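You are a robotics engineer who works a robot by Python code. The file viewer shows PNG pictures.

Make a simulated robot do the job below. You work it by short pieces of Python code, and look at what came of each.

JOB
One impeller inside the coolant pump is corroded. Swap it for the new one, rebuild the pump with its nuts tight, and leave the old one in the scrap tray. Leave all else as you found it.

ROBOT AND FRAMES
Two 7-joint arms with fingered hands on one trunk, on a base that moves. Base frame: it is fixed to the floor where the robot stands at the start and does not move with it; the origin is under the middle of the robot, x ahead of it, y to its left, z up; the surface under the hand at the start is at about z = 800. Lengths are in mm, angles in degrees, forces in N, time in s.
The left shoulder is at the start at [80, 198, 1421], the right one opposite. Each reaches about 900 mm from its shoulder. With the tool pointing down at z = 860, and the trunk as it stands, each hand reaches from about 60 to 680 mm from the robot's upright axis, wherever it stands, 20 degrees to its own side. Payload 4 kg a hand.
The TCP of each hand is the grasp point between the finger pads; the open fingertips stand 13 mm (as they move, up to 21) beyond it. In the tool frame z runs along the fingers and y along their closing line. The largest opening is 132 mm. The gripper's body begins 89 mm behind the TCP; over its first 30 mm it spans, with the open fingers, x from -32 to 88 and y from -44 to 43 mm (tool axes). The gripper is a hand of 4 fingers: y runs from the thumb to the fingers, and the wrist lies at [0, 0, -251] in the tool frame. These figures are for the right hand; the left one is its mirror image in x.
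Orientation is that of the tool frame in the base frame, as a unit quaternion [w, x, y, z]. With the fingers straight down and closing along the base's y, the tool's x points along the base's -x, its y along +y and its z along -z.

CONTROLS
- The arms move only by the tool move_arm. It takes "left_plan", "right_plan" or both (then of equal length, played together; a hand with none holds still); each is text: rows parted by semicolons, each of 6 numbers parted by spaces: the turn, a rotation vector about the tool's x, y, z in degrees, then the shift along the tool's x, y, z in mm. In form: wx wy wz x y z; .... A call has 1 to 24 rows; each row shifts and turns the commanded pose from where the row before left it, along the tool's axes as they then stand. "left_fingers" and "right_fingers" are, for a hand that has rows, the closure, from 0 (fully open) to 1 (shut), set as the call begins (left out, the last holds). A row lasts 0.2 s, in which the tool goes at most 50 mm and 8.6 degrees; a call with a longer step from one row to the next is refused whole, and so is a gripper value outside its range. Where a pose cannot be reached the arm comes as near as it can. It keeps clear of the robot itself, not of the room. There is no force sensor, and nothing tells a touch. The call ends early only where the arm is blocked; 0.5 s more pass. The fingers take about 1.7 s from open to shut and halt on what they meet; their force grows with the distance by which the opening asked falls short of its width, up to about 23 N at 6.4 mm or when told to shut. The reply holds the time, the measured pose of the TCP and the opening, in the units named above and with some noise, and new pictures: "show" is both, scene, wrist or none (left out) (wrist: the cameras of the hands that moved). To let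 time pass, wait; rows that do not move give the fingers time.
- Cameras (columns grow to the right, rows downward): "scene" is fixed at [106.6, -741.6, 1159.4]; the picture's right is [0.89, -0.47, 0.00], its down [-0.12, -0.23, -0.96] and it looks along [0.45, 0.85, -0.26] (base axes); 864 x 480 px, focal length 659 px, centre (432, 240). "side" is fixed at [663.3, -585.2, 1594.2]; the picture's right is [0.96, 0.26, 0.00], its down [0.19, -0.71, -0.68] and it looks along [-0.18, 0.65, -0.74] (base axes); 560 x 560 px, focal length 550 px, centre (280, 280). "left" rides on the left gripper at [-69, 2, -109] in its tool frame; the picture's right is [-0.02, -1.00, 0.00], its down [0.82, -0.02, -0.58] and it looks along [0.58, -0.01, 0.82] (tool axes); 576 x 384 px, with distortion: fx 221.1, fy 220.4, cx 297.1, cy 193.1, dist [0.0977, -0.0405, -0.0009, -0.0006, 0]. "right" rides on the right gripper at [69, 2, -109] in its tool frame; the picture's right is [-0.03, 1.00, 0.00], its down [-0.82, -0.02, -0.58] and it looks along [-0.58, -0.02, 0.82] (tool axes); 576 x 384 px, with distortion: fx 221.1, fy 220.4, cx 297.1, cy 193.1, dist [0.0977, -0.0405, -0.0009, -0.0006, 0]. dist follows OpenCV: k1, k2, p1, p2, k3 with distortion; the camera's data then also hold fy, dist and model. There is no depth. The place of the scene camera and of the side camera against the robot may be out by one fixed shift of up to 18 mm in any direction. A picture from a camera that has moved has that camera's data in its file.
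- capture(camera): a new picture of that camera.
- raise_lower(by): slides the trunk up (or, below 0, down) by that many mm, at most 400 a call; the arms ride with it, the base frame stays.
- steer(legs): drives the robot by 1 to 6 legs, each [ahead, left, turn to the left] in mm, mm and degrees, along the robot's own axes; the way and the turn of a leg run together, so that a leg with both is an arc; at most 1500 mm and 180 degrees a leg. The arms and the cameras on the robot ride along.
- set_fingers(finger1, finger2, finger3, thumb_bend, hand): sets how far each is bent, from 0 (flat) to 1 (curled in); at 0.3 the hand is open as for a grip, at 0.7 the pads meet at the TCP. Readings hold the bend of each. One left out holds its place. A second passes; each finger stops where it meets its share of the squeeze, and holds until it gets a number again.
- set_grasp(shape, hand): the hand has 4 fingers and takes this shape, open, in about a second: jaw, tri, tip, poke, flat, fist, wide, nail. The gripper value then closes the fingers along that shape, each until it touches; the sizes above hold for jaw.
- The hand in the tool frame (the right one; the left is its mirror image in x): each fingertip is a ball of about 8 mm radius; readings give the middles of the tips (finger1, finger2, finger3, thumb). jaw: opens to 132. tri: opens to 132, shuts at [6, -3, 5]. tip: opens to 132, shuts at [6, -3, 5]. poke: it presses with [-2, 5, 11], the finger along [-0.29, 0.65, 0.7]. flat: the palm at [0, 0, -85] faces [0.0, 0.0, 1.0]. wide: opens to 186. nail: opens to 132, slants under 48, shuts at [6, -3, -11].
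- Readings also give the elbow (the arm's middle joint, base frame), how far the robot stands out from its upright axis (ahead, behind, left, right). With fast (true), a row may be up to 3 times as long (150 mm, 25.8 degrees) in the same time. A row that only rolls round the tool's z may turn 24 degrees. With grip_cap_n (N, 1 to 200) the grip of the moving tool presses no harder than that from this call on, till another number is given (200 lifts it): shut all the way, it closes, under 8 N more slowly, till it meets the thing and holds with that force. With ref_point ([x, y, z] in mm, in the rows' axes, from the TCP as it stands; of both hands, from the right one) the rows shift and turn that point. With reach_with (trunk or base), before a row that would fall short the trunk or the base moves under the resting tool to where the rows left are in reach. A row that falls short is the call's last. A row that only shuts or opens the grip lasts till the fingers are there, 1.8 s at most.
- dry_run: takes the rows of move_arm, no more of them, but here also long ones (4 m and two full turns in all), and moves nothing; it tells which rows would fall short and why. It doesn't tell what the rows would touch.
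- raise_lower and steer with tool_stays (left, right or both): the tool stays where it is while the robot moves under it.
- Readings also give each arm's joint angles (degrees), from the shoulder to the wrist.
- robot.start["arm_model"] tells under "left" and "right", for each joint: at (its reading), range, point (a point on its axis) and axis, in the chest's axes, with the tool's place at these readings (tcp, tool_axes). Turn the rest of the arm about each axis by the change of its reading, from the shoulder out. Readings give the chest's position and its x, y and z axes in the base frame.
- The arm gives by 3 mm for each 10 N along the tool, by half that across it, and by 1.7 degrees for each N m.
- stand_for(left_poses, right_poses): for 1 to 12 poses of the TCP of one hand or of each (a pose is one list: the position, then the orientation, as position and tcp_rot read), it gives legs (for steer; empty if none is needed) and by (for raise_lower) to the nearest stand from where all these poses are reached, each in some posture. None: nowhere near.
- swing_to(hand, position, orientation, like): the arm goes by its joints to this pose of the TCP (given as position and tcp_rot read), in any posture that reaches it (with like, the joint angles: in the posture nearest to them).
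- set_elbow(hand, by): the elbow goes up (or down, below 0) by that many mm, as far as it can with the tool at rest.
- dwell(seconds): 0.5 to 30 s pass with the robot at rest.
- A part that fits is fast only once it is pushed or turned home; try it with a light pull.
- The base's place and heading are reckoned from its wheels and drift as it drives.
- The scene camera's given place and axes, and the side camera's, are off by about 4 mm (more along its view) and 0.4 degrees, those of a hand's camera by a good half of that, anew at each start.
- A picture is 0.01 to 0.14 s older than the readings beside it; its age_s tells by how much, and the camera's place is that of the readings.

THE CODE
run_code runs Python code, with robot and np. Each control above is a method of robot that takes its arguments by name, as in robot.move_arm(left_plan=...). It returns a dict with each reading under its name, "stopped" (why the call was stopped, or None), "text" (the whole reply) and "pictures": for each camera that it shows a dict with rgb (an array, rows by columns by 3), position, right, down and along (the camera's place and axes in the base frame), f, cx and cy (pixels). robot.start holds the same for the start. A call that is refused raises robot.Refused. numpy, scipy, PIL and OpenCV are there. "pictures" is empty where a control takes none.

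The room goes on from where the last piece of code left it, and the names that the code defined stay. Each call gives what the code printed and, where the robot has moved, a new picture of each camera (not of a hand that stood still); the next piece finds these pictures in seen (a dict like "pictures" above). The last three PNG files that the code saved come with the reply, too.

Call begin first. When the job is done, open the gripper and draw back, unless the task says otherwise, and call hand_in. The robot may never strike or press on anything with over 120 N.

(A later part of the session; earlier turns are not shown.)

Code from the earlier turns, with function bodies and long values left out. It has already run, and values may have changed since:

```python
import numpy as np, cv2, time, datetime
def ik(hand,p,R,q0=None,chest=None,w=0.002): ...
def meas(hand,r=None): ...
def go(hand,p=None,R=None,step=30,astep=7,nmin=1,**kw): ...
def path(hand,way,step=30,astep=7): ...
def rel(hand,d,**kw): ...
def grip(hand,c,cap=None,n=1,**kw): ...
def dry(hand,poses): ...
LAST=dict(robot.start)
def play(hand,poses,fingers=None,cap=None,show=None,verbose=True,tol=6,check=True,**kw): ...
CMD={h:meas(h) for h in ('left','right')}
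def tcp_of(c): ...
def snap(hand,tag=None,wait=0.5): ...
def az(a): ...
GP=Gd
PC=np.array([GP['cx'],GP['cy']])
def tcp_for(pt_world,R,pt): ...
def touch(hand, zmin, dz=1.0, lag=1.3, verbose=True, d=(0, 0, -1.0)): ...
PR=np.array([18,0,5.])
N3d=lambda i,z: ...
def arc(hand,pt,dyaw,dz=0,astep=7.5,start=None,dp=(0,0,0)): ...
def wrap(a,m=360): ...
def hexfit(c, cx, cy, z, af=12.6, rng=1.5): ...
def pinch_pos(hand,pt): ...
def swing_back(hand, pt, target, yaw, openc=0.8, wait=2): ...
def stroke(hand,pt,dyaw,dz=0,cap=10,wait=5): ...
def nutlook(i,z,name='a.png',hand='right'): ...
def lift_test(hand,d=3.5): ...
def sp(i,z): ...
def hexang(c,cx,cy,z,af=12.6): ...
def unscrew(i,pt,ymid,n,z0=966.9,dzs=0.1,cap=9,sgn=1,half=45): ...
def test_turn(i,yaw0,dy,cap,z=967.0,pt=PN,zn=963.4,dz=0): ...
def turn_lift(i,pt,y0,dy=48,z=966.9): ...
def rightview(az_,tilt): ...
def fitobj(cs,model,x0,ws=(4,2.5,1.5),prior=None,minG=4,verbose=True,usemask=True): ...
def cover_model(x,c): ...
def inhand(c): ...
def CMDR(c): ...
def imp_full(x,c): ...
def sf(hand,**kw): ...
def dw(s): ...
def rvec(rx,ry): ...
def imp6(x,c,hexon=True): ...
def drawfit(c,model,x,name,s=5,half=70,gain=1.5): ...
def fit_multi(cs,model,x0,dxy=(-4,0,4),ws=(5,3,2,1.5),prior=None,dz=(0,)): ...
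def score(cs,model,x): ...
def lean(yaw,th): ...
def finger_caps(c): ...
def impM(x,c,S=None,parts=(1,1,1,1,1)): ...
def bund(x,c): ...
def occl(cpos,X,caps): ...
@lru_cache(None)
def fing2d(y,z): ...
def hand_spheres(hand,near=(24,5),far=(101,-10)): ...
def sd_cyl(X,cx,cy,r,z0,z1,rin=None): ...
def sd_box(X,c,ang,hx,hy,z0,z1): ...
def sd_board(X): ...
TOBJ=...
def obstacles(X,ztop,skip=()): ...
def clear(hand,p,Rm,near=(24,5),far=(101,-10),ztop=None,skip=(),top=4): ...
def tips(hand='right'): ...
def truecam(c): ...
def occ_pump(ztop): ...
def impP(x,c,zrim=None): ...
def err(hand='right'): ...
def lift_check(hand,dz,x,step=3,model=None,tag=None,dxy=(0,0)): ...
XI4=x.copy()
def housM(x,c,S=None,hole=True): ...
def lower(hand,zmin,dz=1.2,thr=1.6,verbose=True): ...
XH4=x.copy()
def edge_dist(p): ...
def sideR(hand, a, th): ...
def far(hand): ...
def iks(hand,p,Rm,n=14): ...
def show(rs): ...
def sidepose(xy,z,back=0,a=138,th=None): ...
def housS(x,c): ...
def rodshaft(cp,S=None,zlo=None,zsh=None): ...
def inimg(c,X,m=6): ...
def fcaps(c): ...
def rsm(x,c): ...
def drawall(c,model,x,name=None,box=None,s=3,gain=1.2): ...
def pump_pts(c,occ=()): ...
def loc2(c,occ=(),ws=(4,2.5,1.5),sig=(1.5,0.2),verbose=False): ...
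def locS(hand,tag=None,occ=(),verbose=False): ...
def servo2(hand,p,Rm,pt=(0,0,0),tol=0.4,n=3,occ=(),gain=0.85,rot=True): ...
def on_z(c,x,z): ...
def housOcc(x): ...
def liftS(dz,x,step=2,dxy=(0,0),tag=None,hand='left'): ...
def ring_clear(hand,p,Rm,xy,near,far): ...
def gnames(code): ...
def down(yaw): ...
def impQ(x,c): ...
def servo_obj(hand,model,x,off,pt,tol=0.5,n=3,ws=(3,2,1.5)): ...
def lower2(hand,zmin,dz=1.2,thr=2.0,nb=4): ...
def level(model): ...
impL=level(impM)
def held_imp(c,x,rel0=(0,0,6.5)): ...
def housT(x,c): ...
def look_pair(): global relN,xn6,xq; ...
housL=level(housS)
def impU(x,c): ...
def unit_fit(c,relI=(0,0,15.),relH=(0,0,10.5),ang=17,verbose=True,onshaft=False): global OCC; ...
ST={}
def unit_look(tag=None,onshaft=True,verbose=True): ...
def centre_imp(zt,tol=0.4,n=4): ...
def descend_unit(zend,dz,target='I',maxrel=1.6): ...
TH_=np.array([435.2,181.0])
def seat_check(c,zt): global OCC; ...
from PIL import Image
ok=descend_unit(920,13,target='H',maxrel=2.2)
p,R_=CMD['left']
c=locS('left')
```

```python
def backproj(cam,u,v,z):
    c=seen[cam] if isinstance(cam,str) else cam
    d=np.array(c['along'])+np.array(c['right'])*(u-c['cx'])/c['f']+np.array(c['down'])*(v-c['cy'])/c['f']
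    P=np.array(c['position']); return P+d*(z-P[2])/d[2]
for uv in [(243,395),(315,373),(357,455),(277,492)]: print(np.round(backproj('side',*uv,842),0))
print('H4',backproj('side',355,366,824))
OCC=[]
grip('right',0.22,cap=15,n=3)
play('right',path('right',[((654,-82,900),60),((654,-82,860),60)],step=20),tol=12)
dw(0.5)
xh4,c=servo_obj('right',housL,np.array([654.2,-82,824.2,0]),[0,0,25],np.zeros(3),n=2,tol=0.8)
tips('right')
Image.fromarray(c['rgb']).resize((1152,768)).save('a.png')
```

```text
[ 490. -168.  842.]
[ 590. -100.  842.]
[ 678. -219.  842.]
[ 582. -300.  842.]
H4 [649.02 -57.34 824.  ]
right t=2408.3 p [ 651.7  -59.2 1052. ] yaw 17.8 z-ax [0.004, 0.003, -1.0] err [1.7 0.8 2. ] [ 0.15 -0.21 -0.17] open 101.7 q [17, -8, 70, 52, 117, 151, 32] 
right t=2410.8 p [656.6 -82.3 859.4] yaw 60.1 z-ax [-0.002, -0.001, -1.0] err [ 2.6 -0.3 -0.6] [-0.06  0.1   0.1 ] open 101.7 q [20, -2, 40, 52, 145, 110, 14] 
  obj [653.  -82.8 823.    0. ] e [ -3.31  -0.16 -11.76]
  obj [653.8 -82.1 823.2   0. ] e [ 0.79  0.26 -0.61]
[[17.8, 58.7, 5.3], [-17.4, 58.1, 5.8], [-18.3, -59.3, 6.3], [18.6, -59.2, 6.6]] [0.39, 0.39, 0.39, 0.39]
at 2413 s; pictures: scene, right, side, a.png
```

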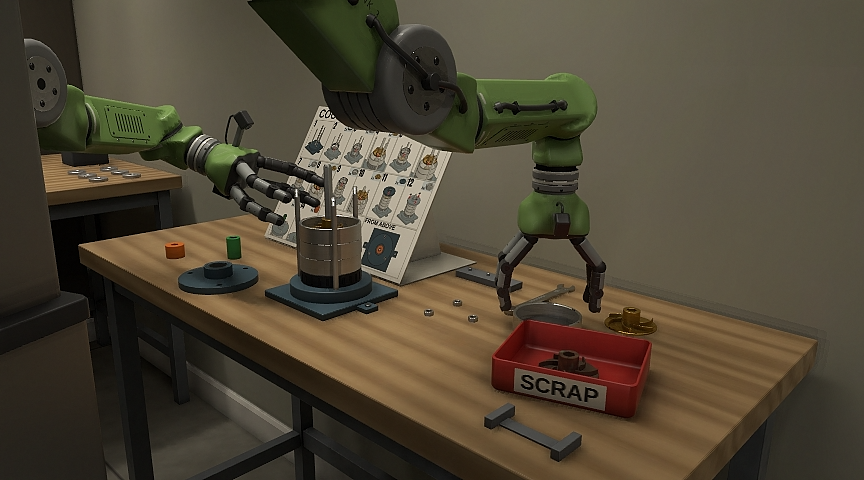

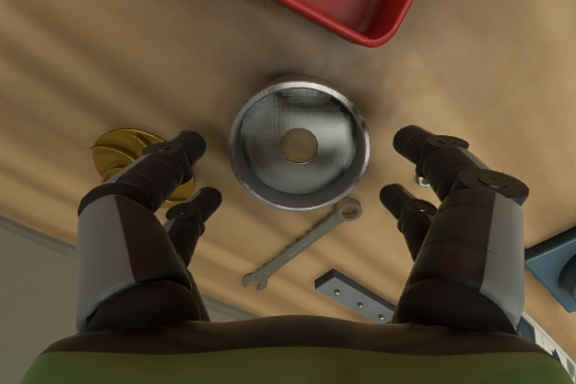

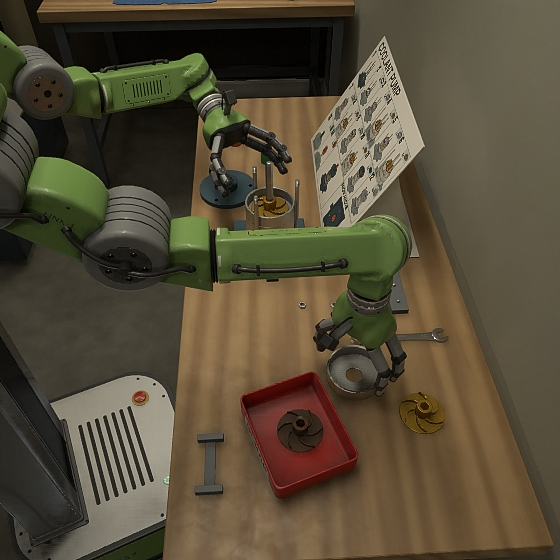

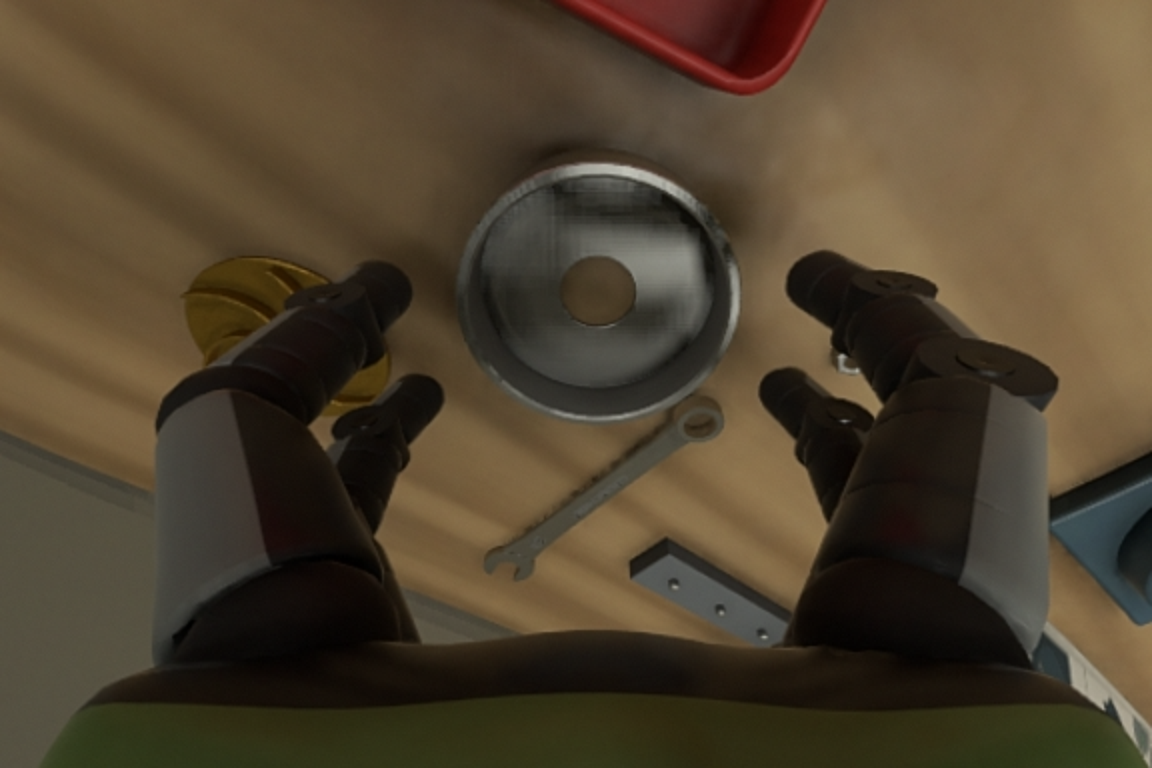

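```python
rel('right',[0.8,0.2,-22],step=6,verbose=False)
xh4,c=servo_obj('right',housL,xh4,[0,0,-3.5],np.zeros(3),n=2,tol=0.7)
grip('right',0.6,cap=15,n=9)
tips('right')
rel('right',[0,0,25],step=5,verbose=False); dw(0.5)
c=snap('right'); p,R_=tcp_of(c)
x=fitobj([c],housS,[*(p+[0,0,4]),0,0,0],ws=(3,2,1.5),verbose=False); print(p,x,x[:3]-p)
```

```text
obj [652.6 -83.1 823.4   0. ] e [-0.31 -0.36 -7.37]
  obj [652.5 -82.5 823.1   0. ] e [ 0.18 -0.04  0.47]
right t=2419.0 p [652.2 -82.5 818.8] yaw 60.1 z-ax [-0.001, 0.002, -1.0] err [ 1.02 -0.18 -0.07] [0.1  0.06 0.1 ] open 80.0 q [20, 1, 34, 49, 149, 101, 19] 
[[18.2, 46.3, 5.4], [-17.8, 47.7, 5.2], [-17.8, -49.8, 4.6], [19.4, -48.9, 6.2]] [0.47, 0.46, 0.45, 0.46]
[652.5 -82.9 844.3] [654.03 -83.64 847.8    0.     0.03  -0.55] [ 1.53 -0.74  3.5 ]
at 2421 s; pictures: scene, right, side
```

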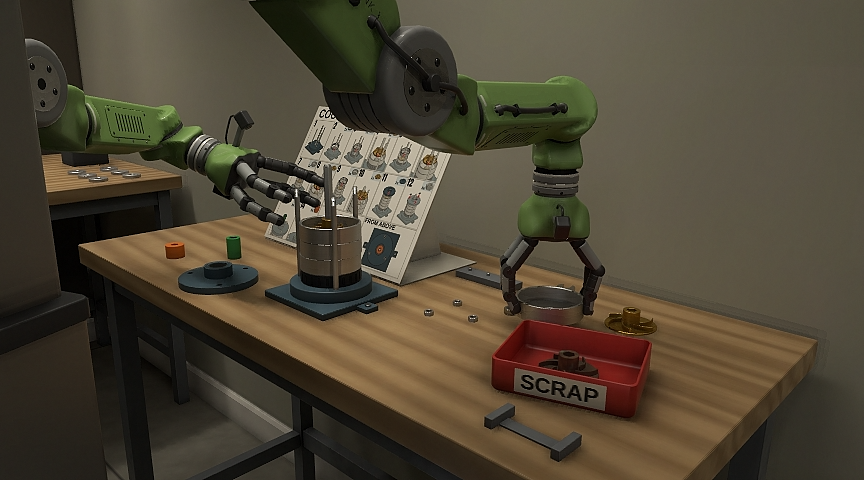

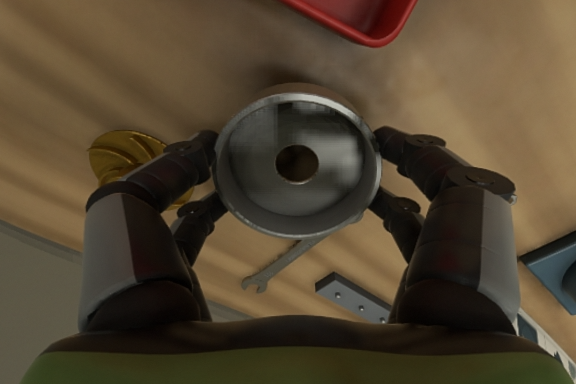

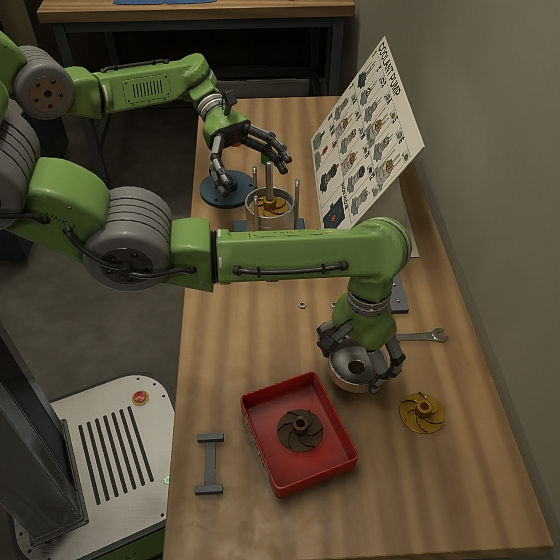

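```python
play('right',path('right',[((652,-75,895),60),((540,-60,895),40),((442,-102,875),18),((442,-102,835),18)],step=15),tol=12)
dw(0.5)
c=snap('right'); p,R_=tcp_of(c)
x=fitobj([c],housS,[*(p+[0,0,4]),0,0,0],ws=(3,2,1.5),verbose=False); print(p,x,x[:3]-p)
rel('right',[0,0,-(p[2]-825)],step=4); dw(0.5)
print(lower2('right',817.5))
print(meas('right')[0],CMD['right'][0])
```

```text
right t=2426.5 p [ 443.9 -102.1  835.4] yaw 18.2 z-ax [-0.0, 0.002, -1.0] err [ 1.9 -0.1  0.4] [0.11 0.02 0.19] open 80.2 q [6, -39, 38, 91, 145, 109, 70] 
[ 444.6 -101.8  835.7] [ 445.94 -103.27  838.89   -0.     -0.18    0.13] [ 1.34 -1.47  3.19]
right t=2428.6 p [ 443.6 -102.6  825.1] yaw 18.2 z-ax [-0.0, 0.002, -1.0] err [ 1.6 -0.6  0.8] [0.11 0.02 0.19] open 80.2 q [6, -38, 36, 90, 146, 107, 71] 
(822.7 -0.4) (822.2 0.3) (821.8 1.1) (819.5 0.0) (818.7 0.4) (818.6 1.5) zmin
False
[ 444.7 -103.2  818.6] [ 442.  -102.   817.1]
at 2433 s; pictures: scene, right, side
```

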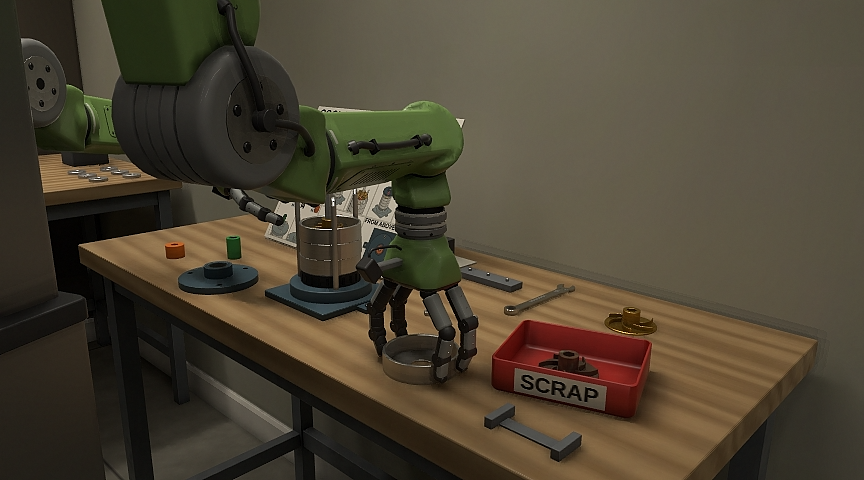

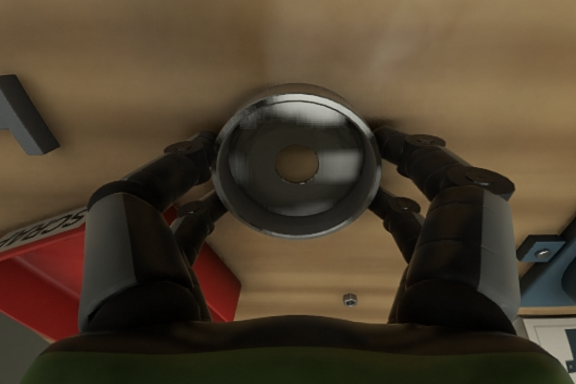

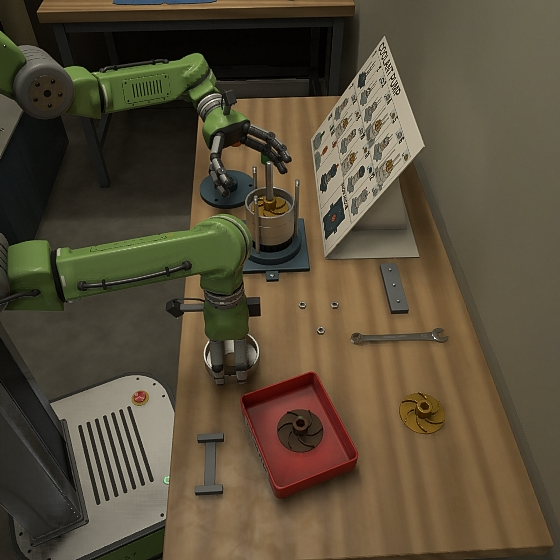

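```python
grip('right',0.22,n=7)
rel('right',[0,0,30],step=6,verbose=False); dw(0.5)
c=snap('right'); xh4=fitobj([c],housL,[445.5,-104,824,0],ws=(3,2,1.5),verbose=False); print(xh4)
TOBJ['h4']=(xh4[0],xh4[1],46.6,824.2)
rel('right',[20,5,30],step=10)
for xy in [(769,-124),xh4[:2]]:
    for yaw in (-42,18,78,138,198):
        for z in (820,870):
            Rm=lean(yaw,25); r=ik('right',tcp_for([*xy,z],Rm,PR),Rm)
            print(np.round(xy),yaw,z,[np.round(a,0) for a in r])
print({k:v['range'] for k,v in robot.start['arm_model']['right'].items() if isinstance(v,dict)} if isinstance(robot.start['arm_model']['right'],dict) else robot.start['arm_model']['right'])
```

```text
right t=2435.8 p [ 443.4 -101.6  815.7] yaw 18.2 z-ax [-0.0, 0.002, -1.0] err [ 1.4  0.4 -1.4] [0.11 0.02 0.19] open 103.5 q [6, -37, 35, 89, 147, 105, 72] 
[ 445.32 -104.06  823.65    0.  ]
right t=2439.5 p [464.6 -96.7 878.5] yaw 18.2 z-ax [-0.0, 0.002, -1.0] err [2.6 0.3 1.4] [0.11 0.02 0.19] open 103.5 q [8, -38, 42, 94, 139, 120, 62] 
[ 769 -124] -42 820 [array([ 19.,  24.,  10.,  46., 133.,  82., 136.]), np.float64(0.0), np.float64(0.0)]
[ 769 -124] -42 870 [array([ 19.,  19.,  17.,  54., 129.,  94., 127.]), np.float64(0.0), np.float64(0.0)]
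[ 769 -124] 18 820 [array([ 29.,  13.,  13.,  59., 164.,  71.,  62.]), np.float64(0.0), np.float64(0.0)]
[ 769 -124] 18 870 [array([ 29.,   7.,  24.,  62., 160.,  81.,  59.]), np.float64(0.0), np.float64(0.0)]
[ 769 -124] 78 820 [array([ 33.,  36., -12.,  62., 164.,  96., -11.]), np.float64(18.0), np.float64(11.0)]
[ 769 -124] 78 870 [array([ 35.,  36., -12.,  70., 164., 106., -17.]), np.float64(10.0), np.float64(6.0)]
[ 769 -124] 138 820 [array([ 34.,  53., -12.,  30., 164.,  99., -75.]), np.float64(25.0), np.float64(7.0)]
[ 769 -124] 138 870 [array([ 35.,  59., -12.,  25., 164., 105., -79.]), np.float64(11.0), np.float64(3.0)]
[ 769 -124] 198 820 [array([  27.,   59.,  -12.,   19.,  149.,   96., -124.]), np.float64(31.0), np.float64(11.0)]
[ 769 -124] 198 870 [array([  27.,   63.,  -12.,   19.,  144.,  106., -128.]), np.float64(21.0), np.float64(7.0)]
[ 445. -104.] -42 820 [array([-16., -32.,  26.,  93., 119., 111., 152.]), np.float64(0.0), np.float64(0.0)]
[ 445. -104.] -42 870 [array([-16., -36.,  31., 100., 113., 122., 143.]), np.float64(0.0), np.float64(0.0)]
[ 445. -104.] 18 820 [array([ -3., -47.,  26., 103., 149.,  70.,  99.]), np.float64(0.0), np.float64(0.0)]
[ 445. -104.] 18 870 [array([ -3., -50.,  29., 111., 146.,  80.,  94.]), np.float64(0.0), np.float64(0.0)]
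[ 445. -104.] 78 820 [array([ 20., -18., -12., 123., 164., 102.,  -1.]), np.float64(8.0), np.float64(7.0)]
[ 445. -104.] 78 870 [array([ 24., -19., -12., 131., 164., 110.,  -7.]), np.float64(4.0), np.float64(3.0)]
[ 445. -104.] 138 820 [array([ 25., -33.,  43.,  74., 158., 123., -75.]), np.float64(0.0), np.float64(0.0)]
[ 445. -104.] 138 870 [array([ 25., -40.,  56.,  75., 153., 131., -79.]), np.float64(0.0), np.float64(0.0)]
[ 445. -104.] 198 820 [array([  11.,  -31.,   65.,   44.,  139.,  128., -125.]), np.float64(0.0), np.float64(0.0)]
[ 445. -104.] 198 870 [array([  11.,  -40.,   82.,   38.,  135.,  133., -128.]), np.float64(0.0), np.float64(0.0)]
{}
at 2439 s; pictures: scene, right, side
```

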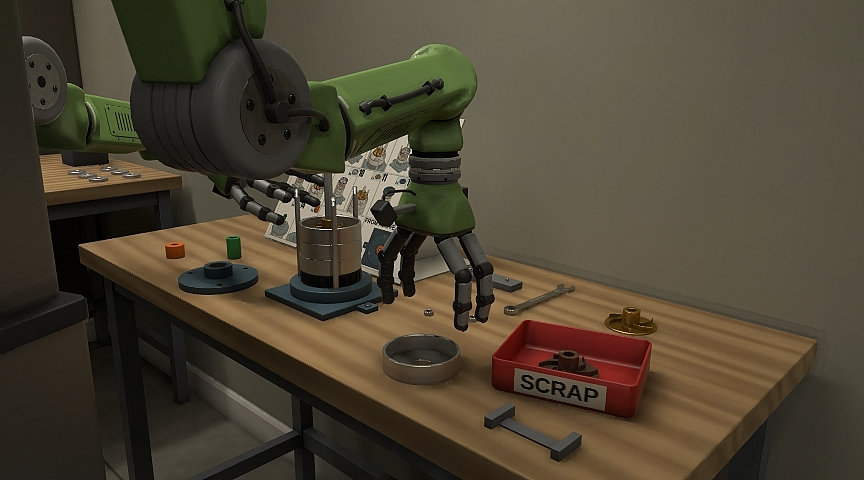

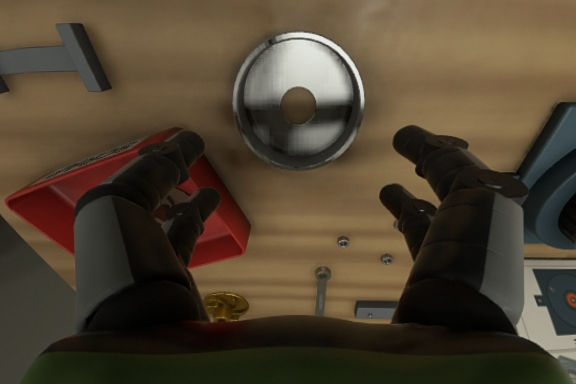

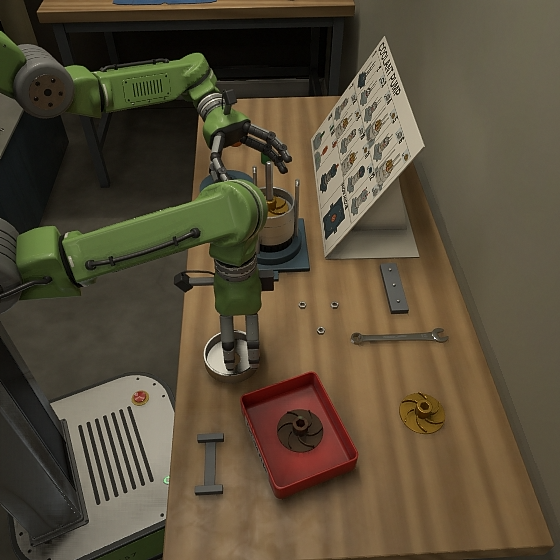

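```python
grip('right',0.74,cap=14,n=6)
Rm=lean(17.5,25)
play('right',path('right',[((560,-80,900),18),(tcp_for([769,-124,880],Rm,PR),Rm),(tcp_for([769,-124,845],Rm,PR),Rm)],step=22),tol=12)
dw(0.5)
xi4,c=servo_obj('right',impL,np.array([769.3,-124.2,824,77.3]),[0,0,12],PR,n=2,tol=0.6,ws=(5,3,2,1.5))
tips('right')
drawfit(c,impL,xi4,'a.png')
```

```text
right t=2442.2 p [464.3 -96.7 878.1] yaw 18.2 z-ax [-0.0, 0.002, -1.0] err [2.3 0.3 1. ] [0.11 0.02 0.19] open 33.7 q [8, -38, 42, 94, 139, 121, 62] 
right t=2446.3 p [ 785.2 -123.8  858.6] yaw 17.6 z-ax [0.402, 0.125, -0.907] err [ 2.66 -4.07  1.46] [-0.13  0.09  0.03] open 33.7 q [30, 8, 21, 60, 162, 76, 60] 
  obj [ 769.9 -126.5  823.3   77.9] e [ -1.48   1.74 -11.18]
  obj [ 769.6 -123.3  823.9   82.2] e [ 1.25 -2.   -0.04]
  obj [ 770.5 -124.2  823.2   83.1] e [-0.25 -0.08  0.48]
[[17.8, 25.2, 5.0], [-18.3, 24.3, 5.1], [-17.8, -24.5, 4.7], [19.0, -25.2, 4.1]] [0.6, 0.6, 0.6, 0.6]
at 2450 s; pictures: scene, right, side, a.png
```

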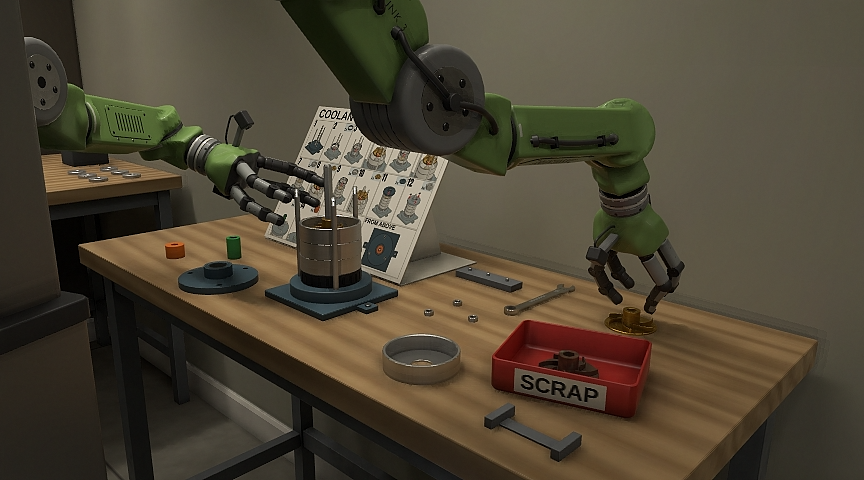

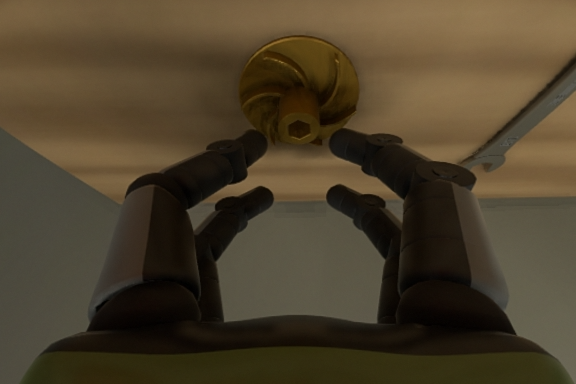

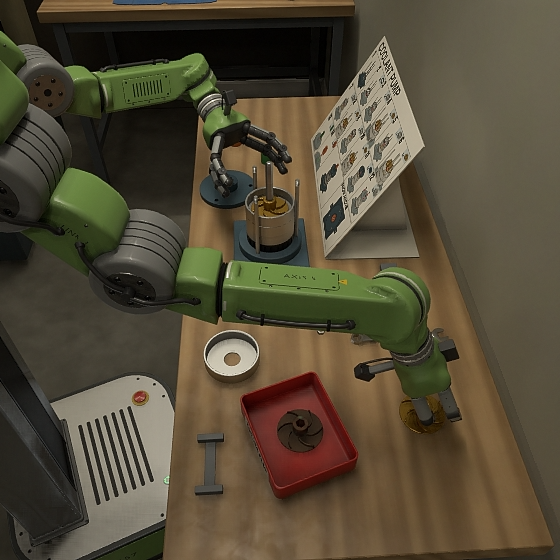

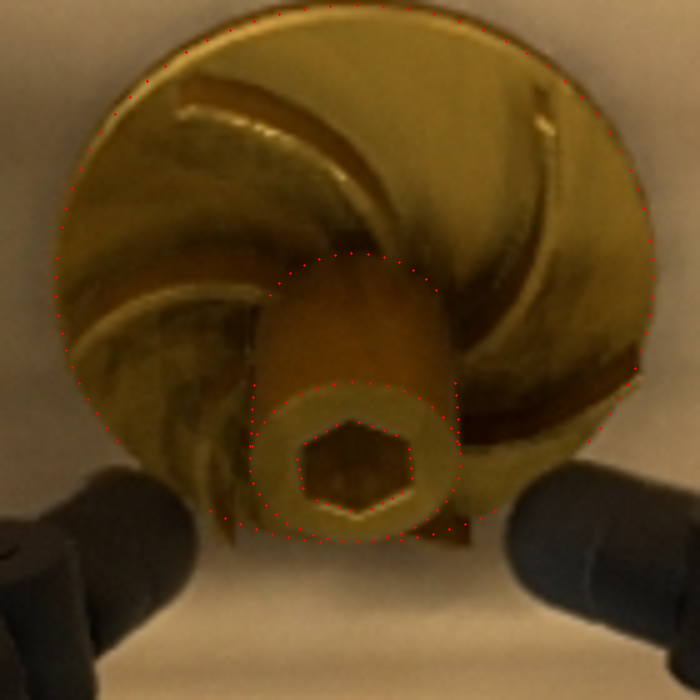

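```python
rel('right',[0,0,-14],step=4,verbose=False)
xi4,c=servo_obj('right',impL,xi4,[0,0,-6.5],PR,n=3,tol=0.6)
grip('right',1.0,cap=14,n=8)
tips('right')
rel('right',[0,0,16],step=4,verbose=False); dw(0.5)
c=snap('right'); p,R_=tcp_of(c); pp=p+R_@PR
x=fitobj([c],impM,[*(pp+[0,0,6.5]),xi4[3],0,0],ws=(4,3,2,1.5),verbose=False); print(pp,x,x[:3]-pp)
tips('right')
drawfit(c,impM,x,'a.png')
```

```text
obj [ 770.4 -124.8  823.2   81.5] e [ 0.82 -0.26 -4.29]
  obj [ 770.5 -124.5  821.8   80.4] e [-0.42  0.01 -0.96]
  obj [ 770.5 -124.6  821.9   81. ] e [-0.46  0.21 -1.01]
  obj [ 770.6 -124.   822.4   80.8] e [-0.06 -0.16 -0.62]
right t=2457.2 p [ 785.1 -119.9  827.8] yaw 17.6 z-ax [0.403, 0.126, -0.906] err [ 2.9  -0.15  1.84] [-0.11 -0.02  0.03] open 12.6 q [29, 11, 16, 59, 164, 71, 62] 
[[18.3, 15.9, 4.1], [-18.4, 5.5, 3.5], [-18.0, -3.8, 4.2], [19.4, -17.3, 5.0]] [0.65, 0.71, 0.72, 0.64]
[ 771.14 -125.31  829.89] [ 771.61 -125.87  837.22   83.04    0.85    1.31] [ 0.47 -0.56  7.33]
[[18.3, 15.9, 4.1], [-18.4, 5.5, 3.5], [-18.0, -3.8, 4.2], [19.4, -17.3, 5.0]] [0.66, 0.71, 0.72, 0.64]
at 2459 s; pictures: scene, right, side, a.png
```

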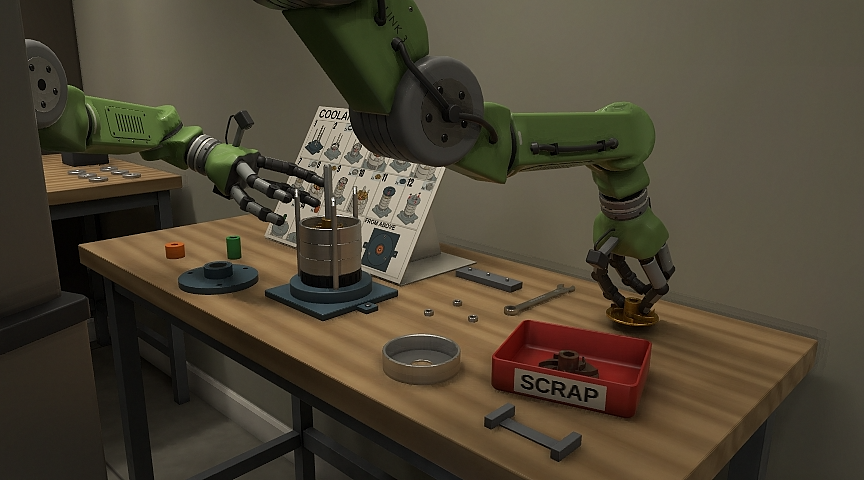

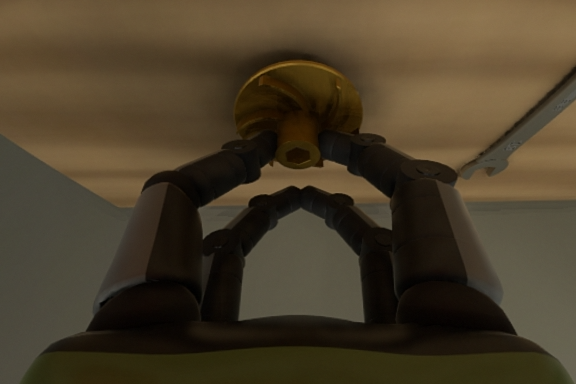

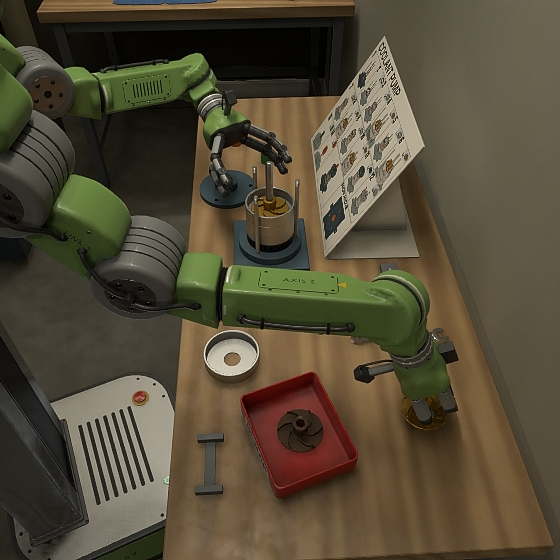

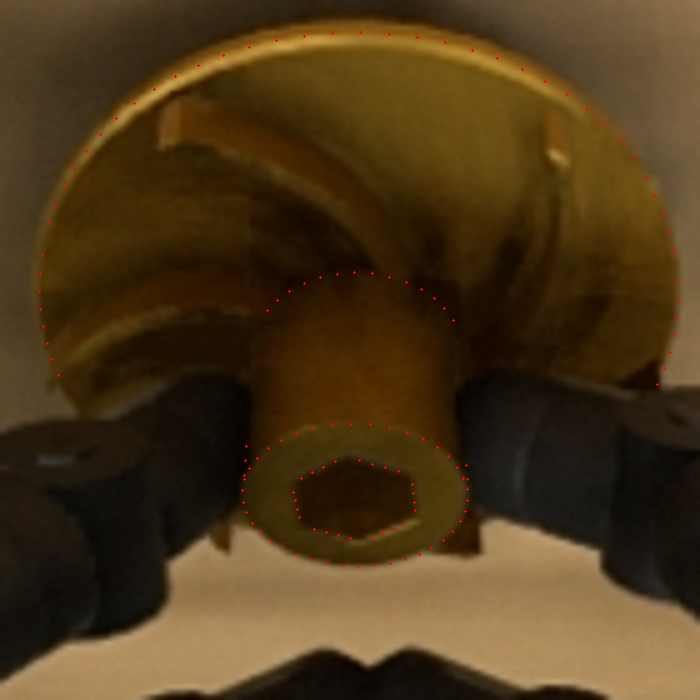

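```python
Rm=lean(17.5,25); R2=lean(14,25)
way=[(tcp_for([760,-115,890],Rm,PR),Rm),(tcp_for([570,-70,890],Rm,PR),Rm),(tcp_for([445.3,-104,872],R2,PR),R2),(tcp_for([445.3,-104,855],R2,PR),R2)]
poses=path('right',way,step=14)
print(dry('right',poses[:24]))
play('right',poses,tol=12)
dw(0.6)
c=snap('right'); p,R_=tcp_of(c); pp=p+R_@PR
x=fitobj([c],impM,[*(pp+[0.5,-0.5,7.3]),18,0,0],ws=(4,3,2,1.5),verbose=False); print(pp,x,x[:3]-pp)
xh=fitobj([c],housL,xh4,ws=(3,2,1.5),verbose=False); print(xh)
drawfit(c,impM,x,'a.png')
```

```text
every row is in reach
right fingertips at the last pose, as now bent (base frame): [[504.0, -74.0, 882.0], [538.0, -74.0, 897.0], [540.0, -84.0, 897.0], [512.0, -105.0, 881.0]]
{'stopped': None, 'text': 'every row is in reach\nright fingertips at the last pose, as now bent (base frame): [[504.0, -74.0, 882.0], [538.0, -74.0, 897.0], [540.0, -84.0, 897.0], [512.0, -105.0, 881.0]]', 'every row is in reach': '', 'right fingertips at the last pose, as now bent (base frame)': [[504.0, -74.0, 882.0], [538.0, -74.0, 897.0], [540.0, -84.0, 897.0], [512.0, -105.0, 881.0]], 'pictures': {}}
right t=2466.7 p [ 459.1 -103.5  867.9] yaw 14.4 z-ax [0.412, 0.105, -0.905] err [ 0.02 -2.94  0.76] [ 0.01 -0.13  0.35] open 12.3 q [-4, -47, 23, 114, 144, 80, 99] 
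[ 445.23 -107.06  855.86] [ 447.07 -107.12  862.42    5.73   -0.51    3.03] [ 1.83 -0.06  6.56]
[ 444.72 -105.12  824.94    0.  ]
at 2468 s; pictures: scene, right, side, a.png
```

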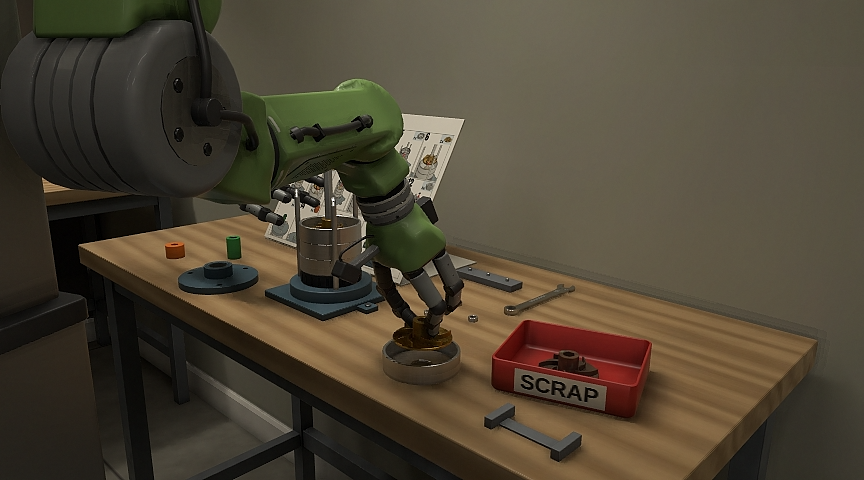

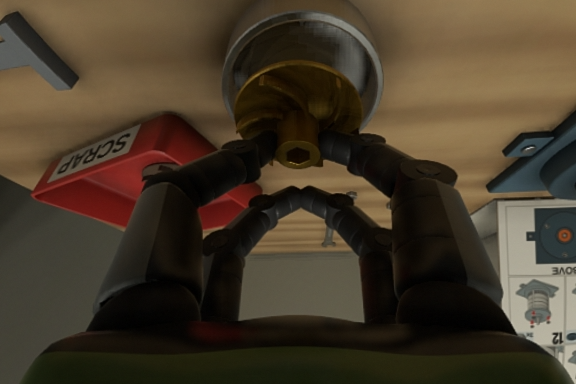

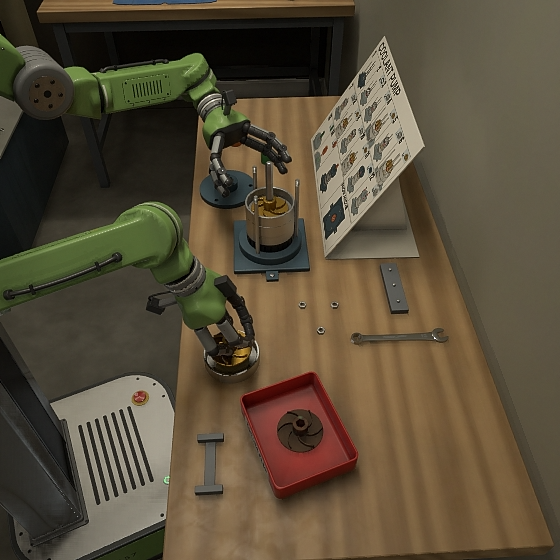

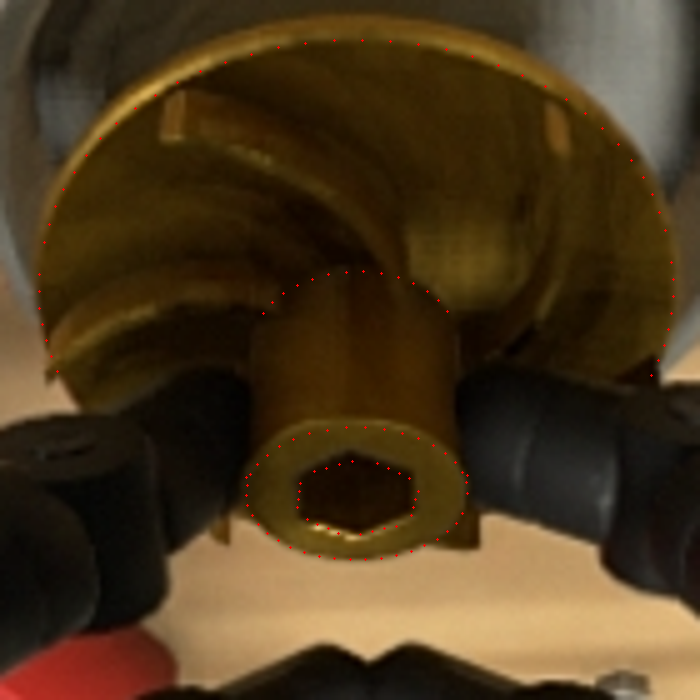

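```python
R2=lean(16,25)
tgt=np.array([445.0,-104.6])
pp=pinch_pos('right',PR)
def pinch_go(hand,target,Rm,pt,step=4):
    cur=pinch_pos(hand,pt); pc=CMD[hand][0]+CMD[hand][1]@pt
    go(hand,tcp_for(pc+(np.array(target)-cur),Rm,pt),Rm,step=step,verbose=False); dw(0.5)
    return pinch_pos(hand,pt)
off=np.array([0.8,-0.3])
print(pinch_go('right',[*(tgt-off),846],R2,PR))
print(pinch_go('right',[*(tgt-off),832],R2,PR))
c=snap('right'); p,R_=tcp_of(c); pp=p+R_@PR
x=fitobj([c],impL,[*(pp+[0.5,-0.5,7.3]),18],ws=(3,2,1.5),verbose=False); print(pp,x,x[:3]-pp)
xh=fitobj([c],housL,xh4,ws=(3,2,1.5),verbose=False); print(xh)
Image.fromarray(np.clip(c['rgb']*1.6,0,255).astype('uint8')[0:260,150:450]).resize((1200,1040),Image.BICUBIC).save('a.png')
```

```text
[ 445.83 -102.69  845.77]
[ 442.43 -104.99  833.37]
[ 442.43 -104.99  833.47] [ 442.87 -105.17  840.52   10.37] [ 0.44 -0.18  7.05]
[ 445.21 -103.42  823.93    0.  ]
at 2471 s; pictures: scene, right, side, a.png
```

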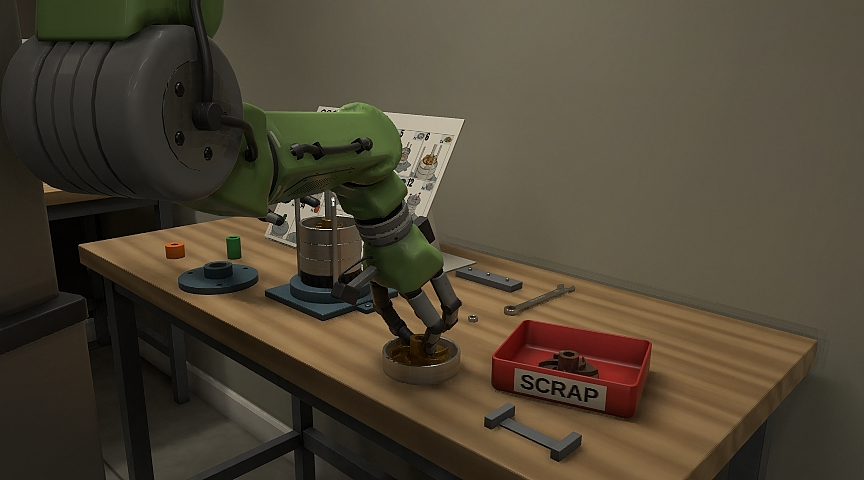

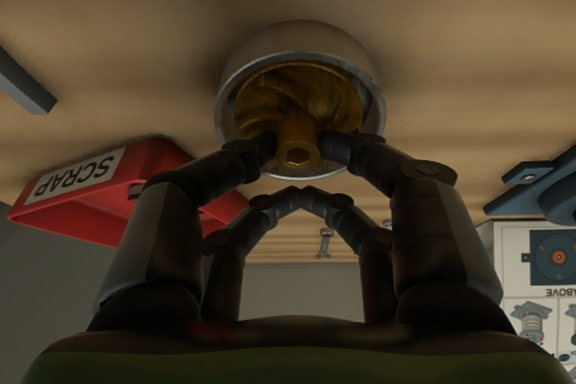

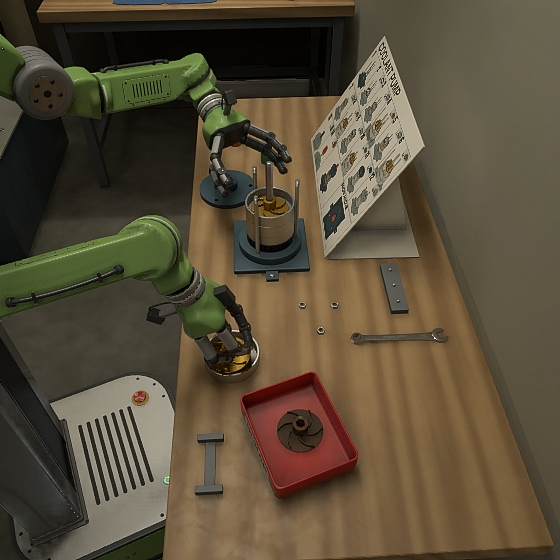

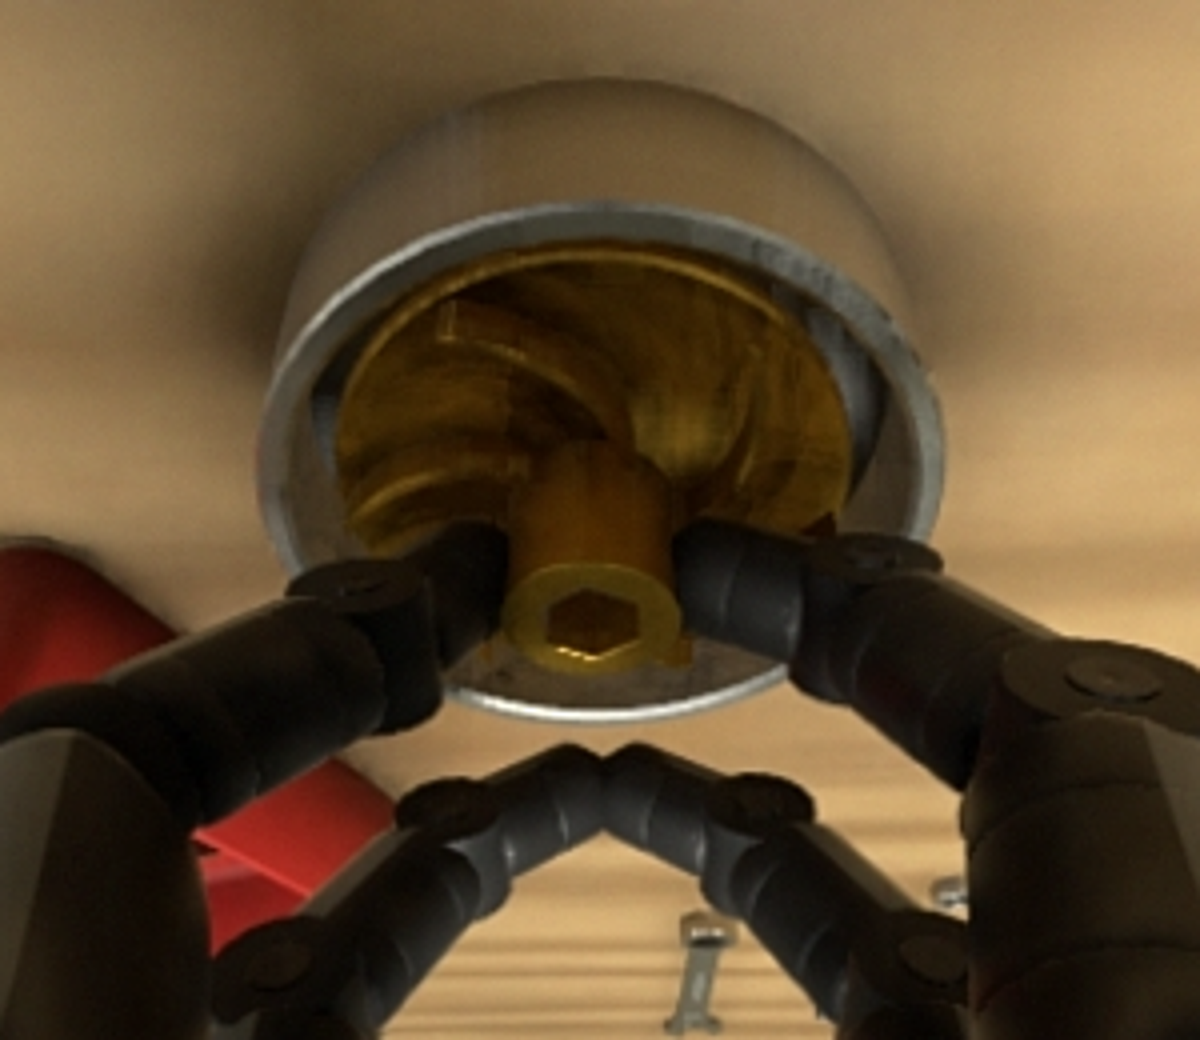

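```python
t=np.array([445.2-0.4,-103.8+0.2])
for z in (827,823.5):
    cur=pinch_pos('right',PR); e=(t-cur[:2])*0.75
    print(pinch_go('right',[*(cur[:2]+e),z],R2,PR))
for k in range(3):
    cur=pinch_pos('right',PR); e=(t-cur[:2])*0.6
    if cur[2]<821.9: break
    print(pinch_go('right',[*(cur[:2]+e),cur[2]-1.6],R2,PR))
c=snap('right'); p,R_=tcp_of(c); pp=p+R_@PR
x=fitobj([c],impL,[*(pp+[0.5,-0.5,7.3]),18],ws=(3,2,1.5),verbose=False); print(pp,x,x[:3]-pp)
grip('right',0.76,n=6)
rel('right',[0,0,25],step=5,verbose=False)
play('right',path('right',[((480,-90,900),18),((652,-60,1000),18),((650,-60,1050),18)],step=25),tol=12)
TOBJ.pop('i4',None)
```

```text
[ 444.53 -104.49  824.77]
[ 444.73 -101.79  823.97]
[ 444.33 -104.59  821.47]
[ 444.33 -104.59  821.47] [ 443.98 -105.79  829.03   13.31] [-0.35 -1.2   7.56]
right t=2478.3 p [ 459.6 -100.   834.7] yaw 15.9 z-ax [0.406, 0.116, -0.907] err [ 1.3  -1.68  0.53] [ 0.    0.04 -0.1 ] open 31.8 q [-3, -44, 20, 109, 147, 74, 100] 
right t=2483.3 p [ 652.2  -61.2 1048.1] yaw 18.1 z-ax [0.0, 0.0, -1.0] err [ 2.2 -1.2 -1.9] [0.   0.   0.06] open 31.8 q [17, -6, 67, 55, 114, 155, 29]
at 2483 s; pictures: scene, right, side
```

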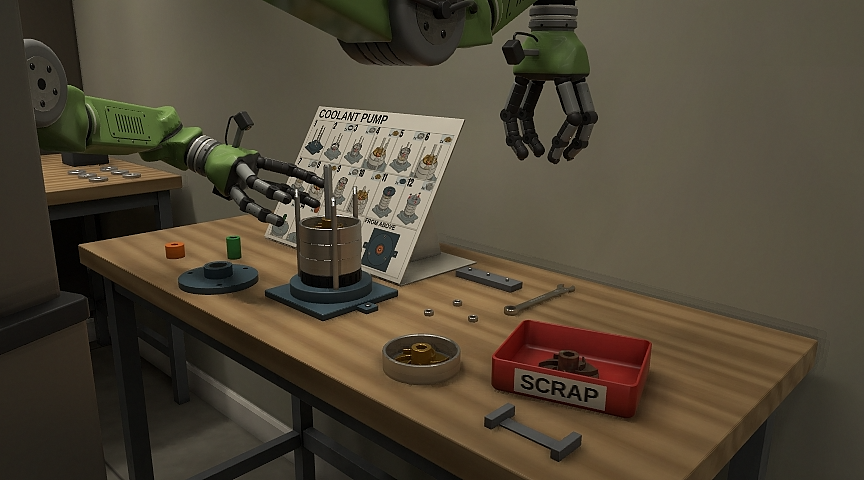

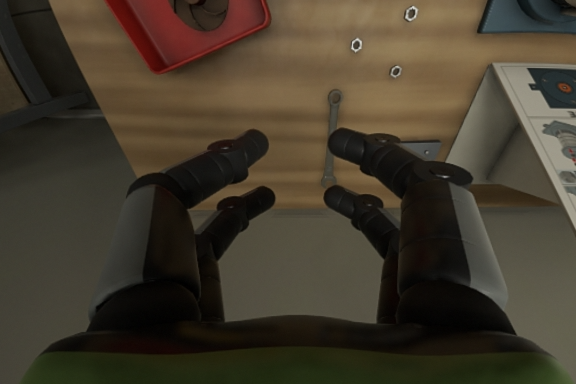

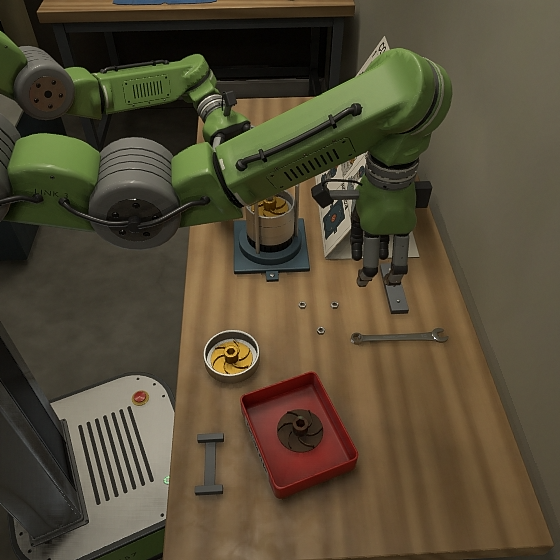

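```python
OCC=[]
U4=np.array([445.2,-104.0])
way=[sidepose(PC,1045,back=50),sidepose((438,90),1045),sidepose((440,-5),1040),sidepose((441,-50),930),sidepose(U4,860)]
play('left',path('left',way,step=18),tol=12); dw(0.6)
c=snap('left')
xq=fitobj([c],housL,[*U4,824.3,0],ws=(4,3,2,1.5),verbose=False)
U2=xq[:2].copy()
xn=fitobj([c],level(impQ),[*U2,829,16],ws=(4,3,2,1.5),verbose=False)
print(xq,xn)
drawfit(c,level(impQ),xn,'a.png')
```

```text
left t=2490.7 p [ 447.3 -107.1  878.3] yaw -41.6 z-ax [0.693, -0.62, -0.369] err [ 0.53 -1.69 -0.26] [-0.33 -0.14  0.25] open 113.7 q [-45, -21, 30, 62, 90, -40, 8] 
[ 444.27 -103.5   823.75    0.  ] [ 443.17 -103.68  828.43   17.48]
at 2492 s; pictures: scene, left, side, a.png
```

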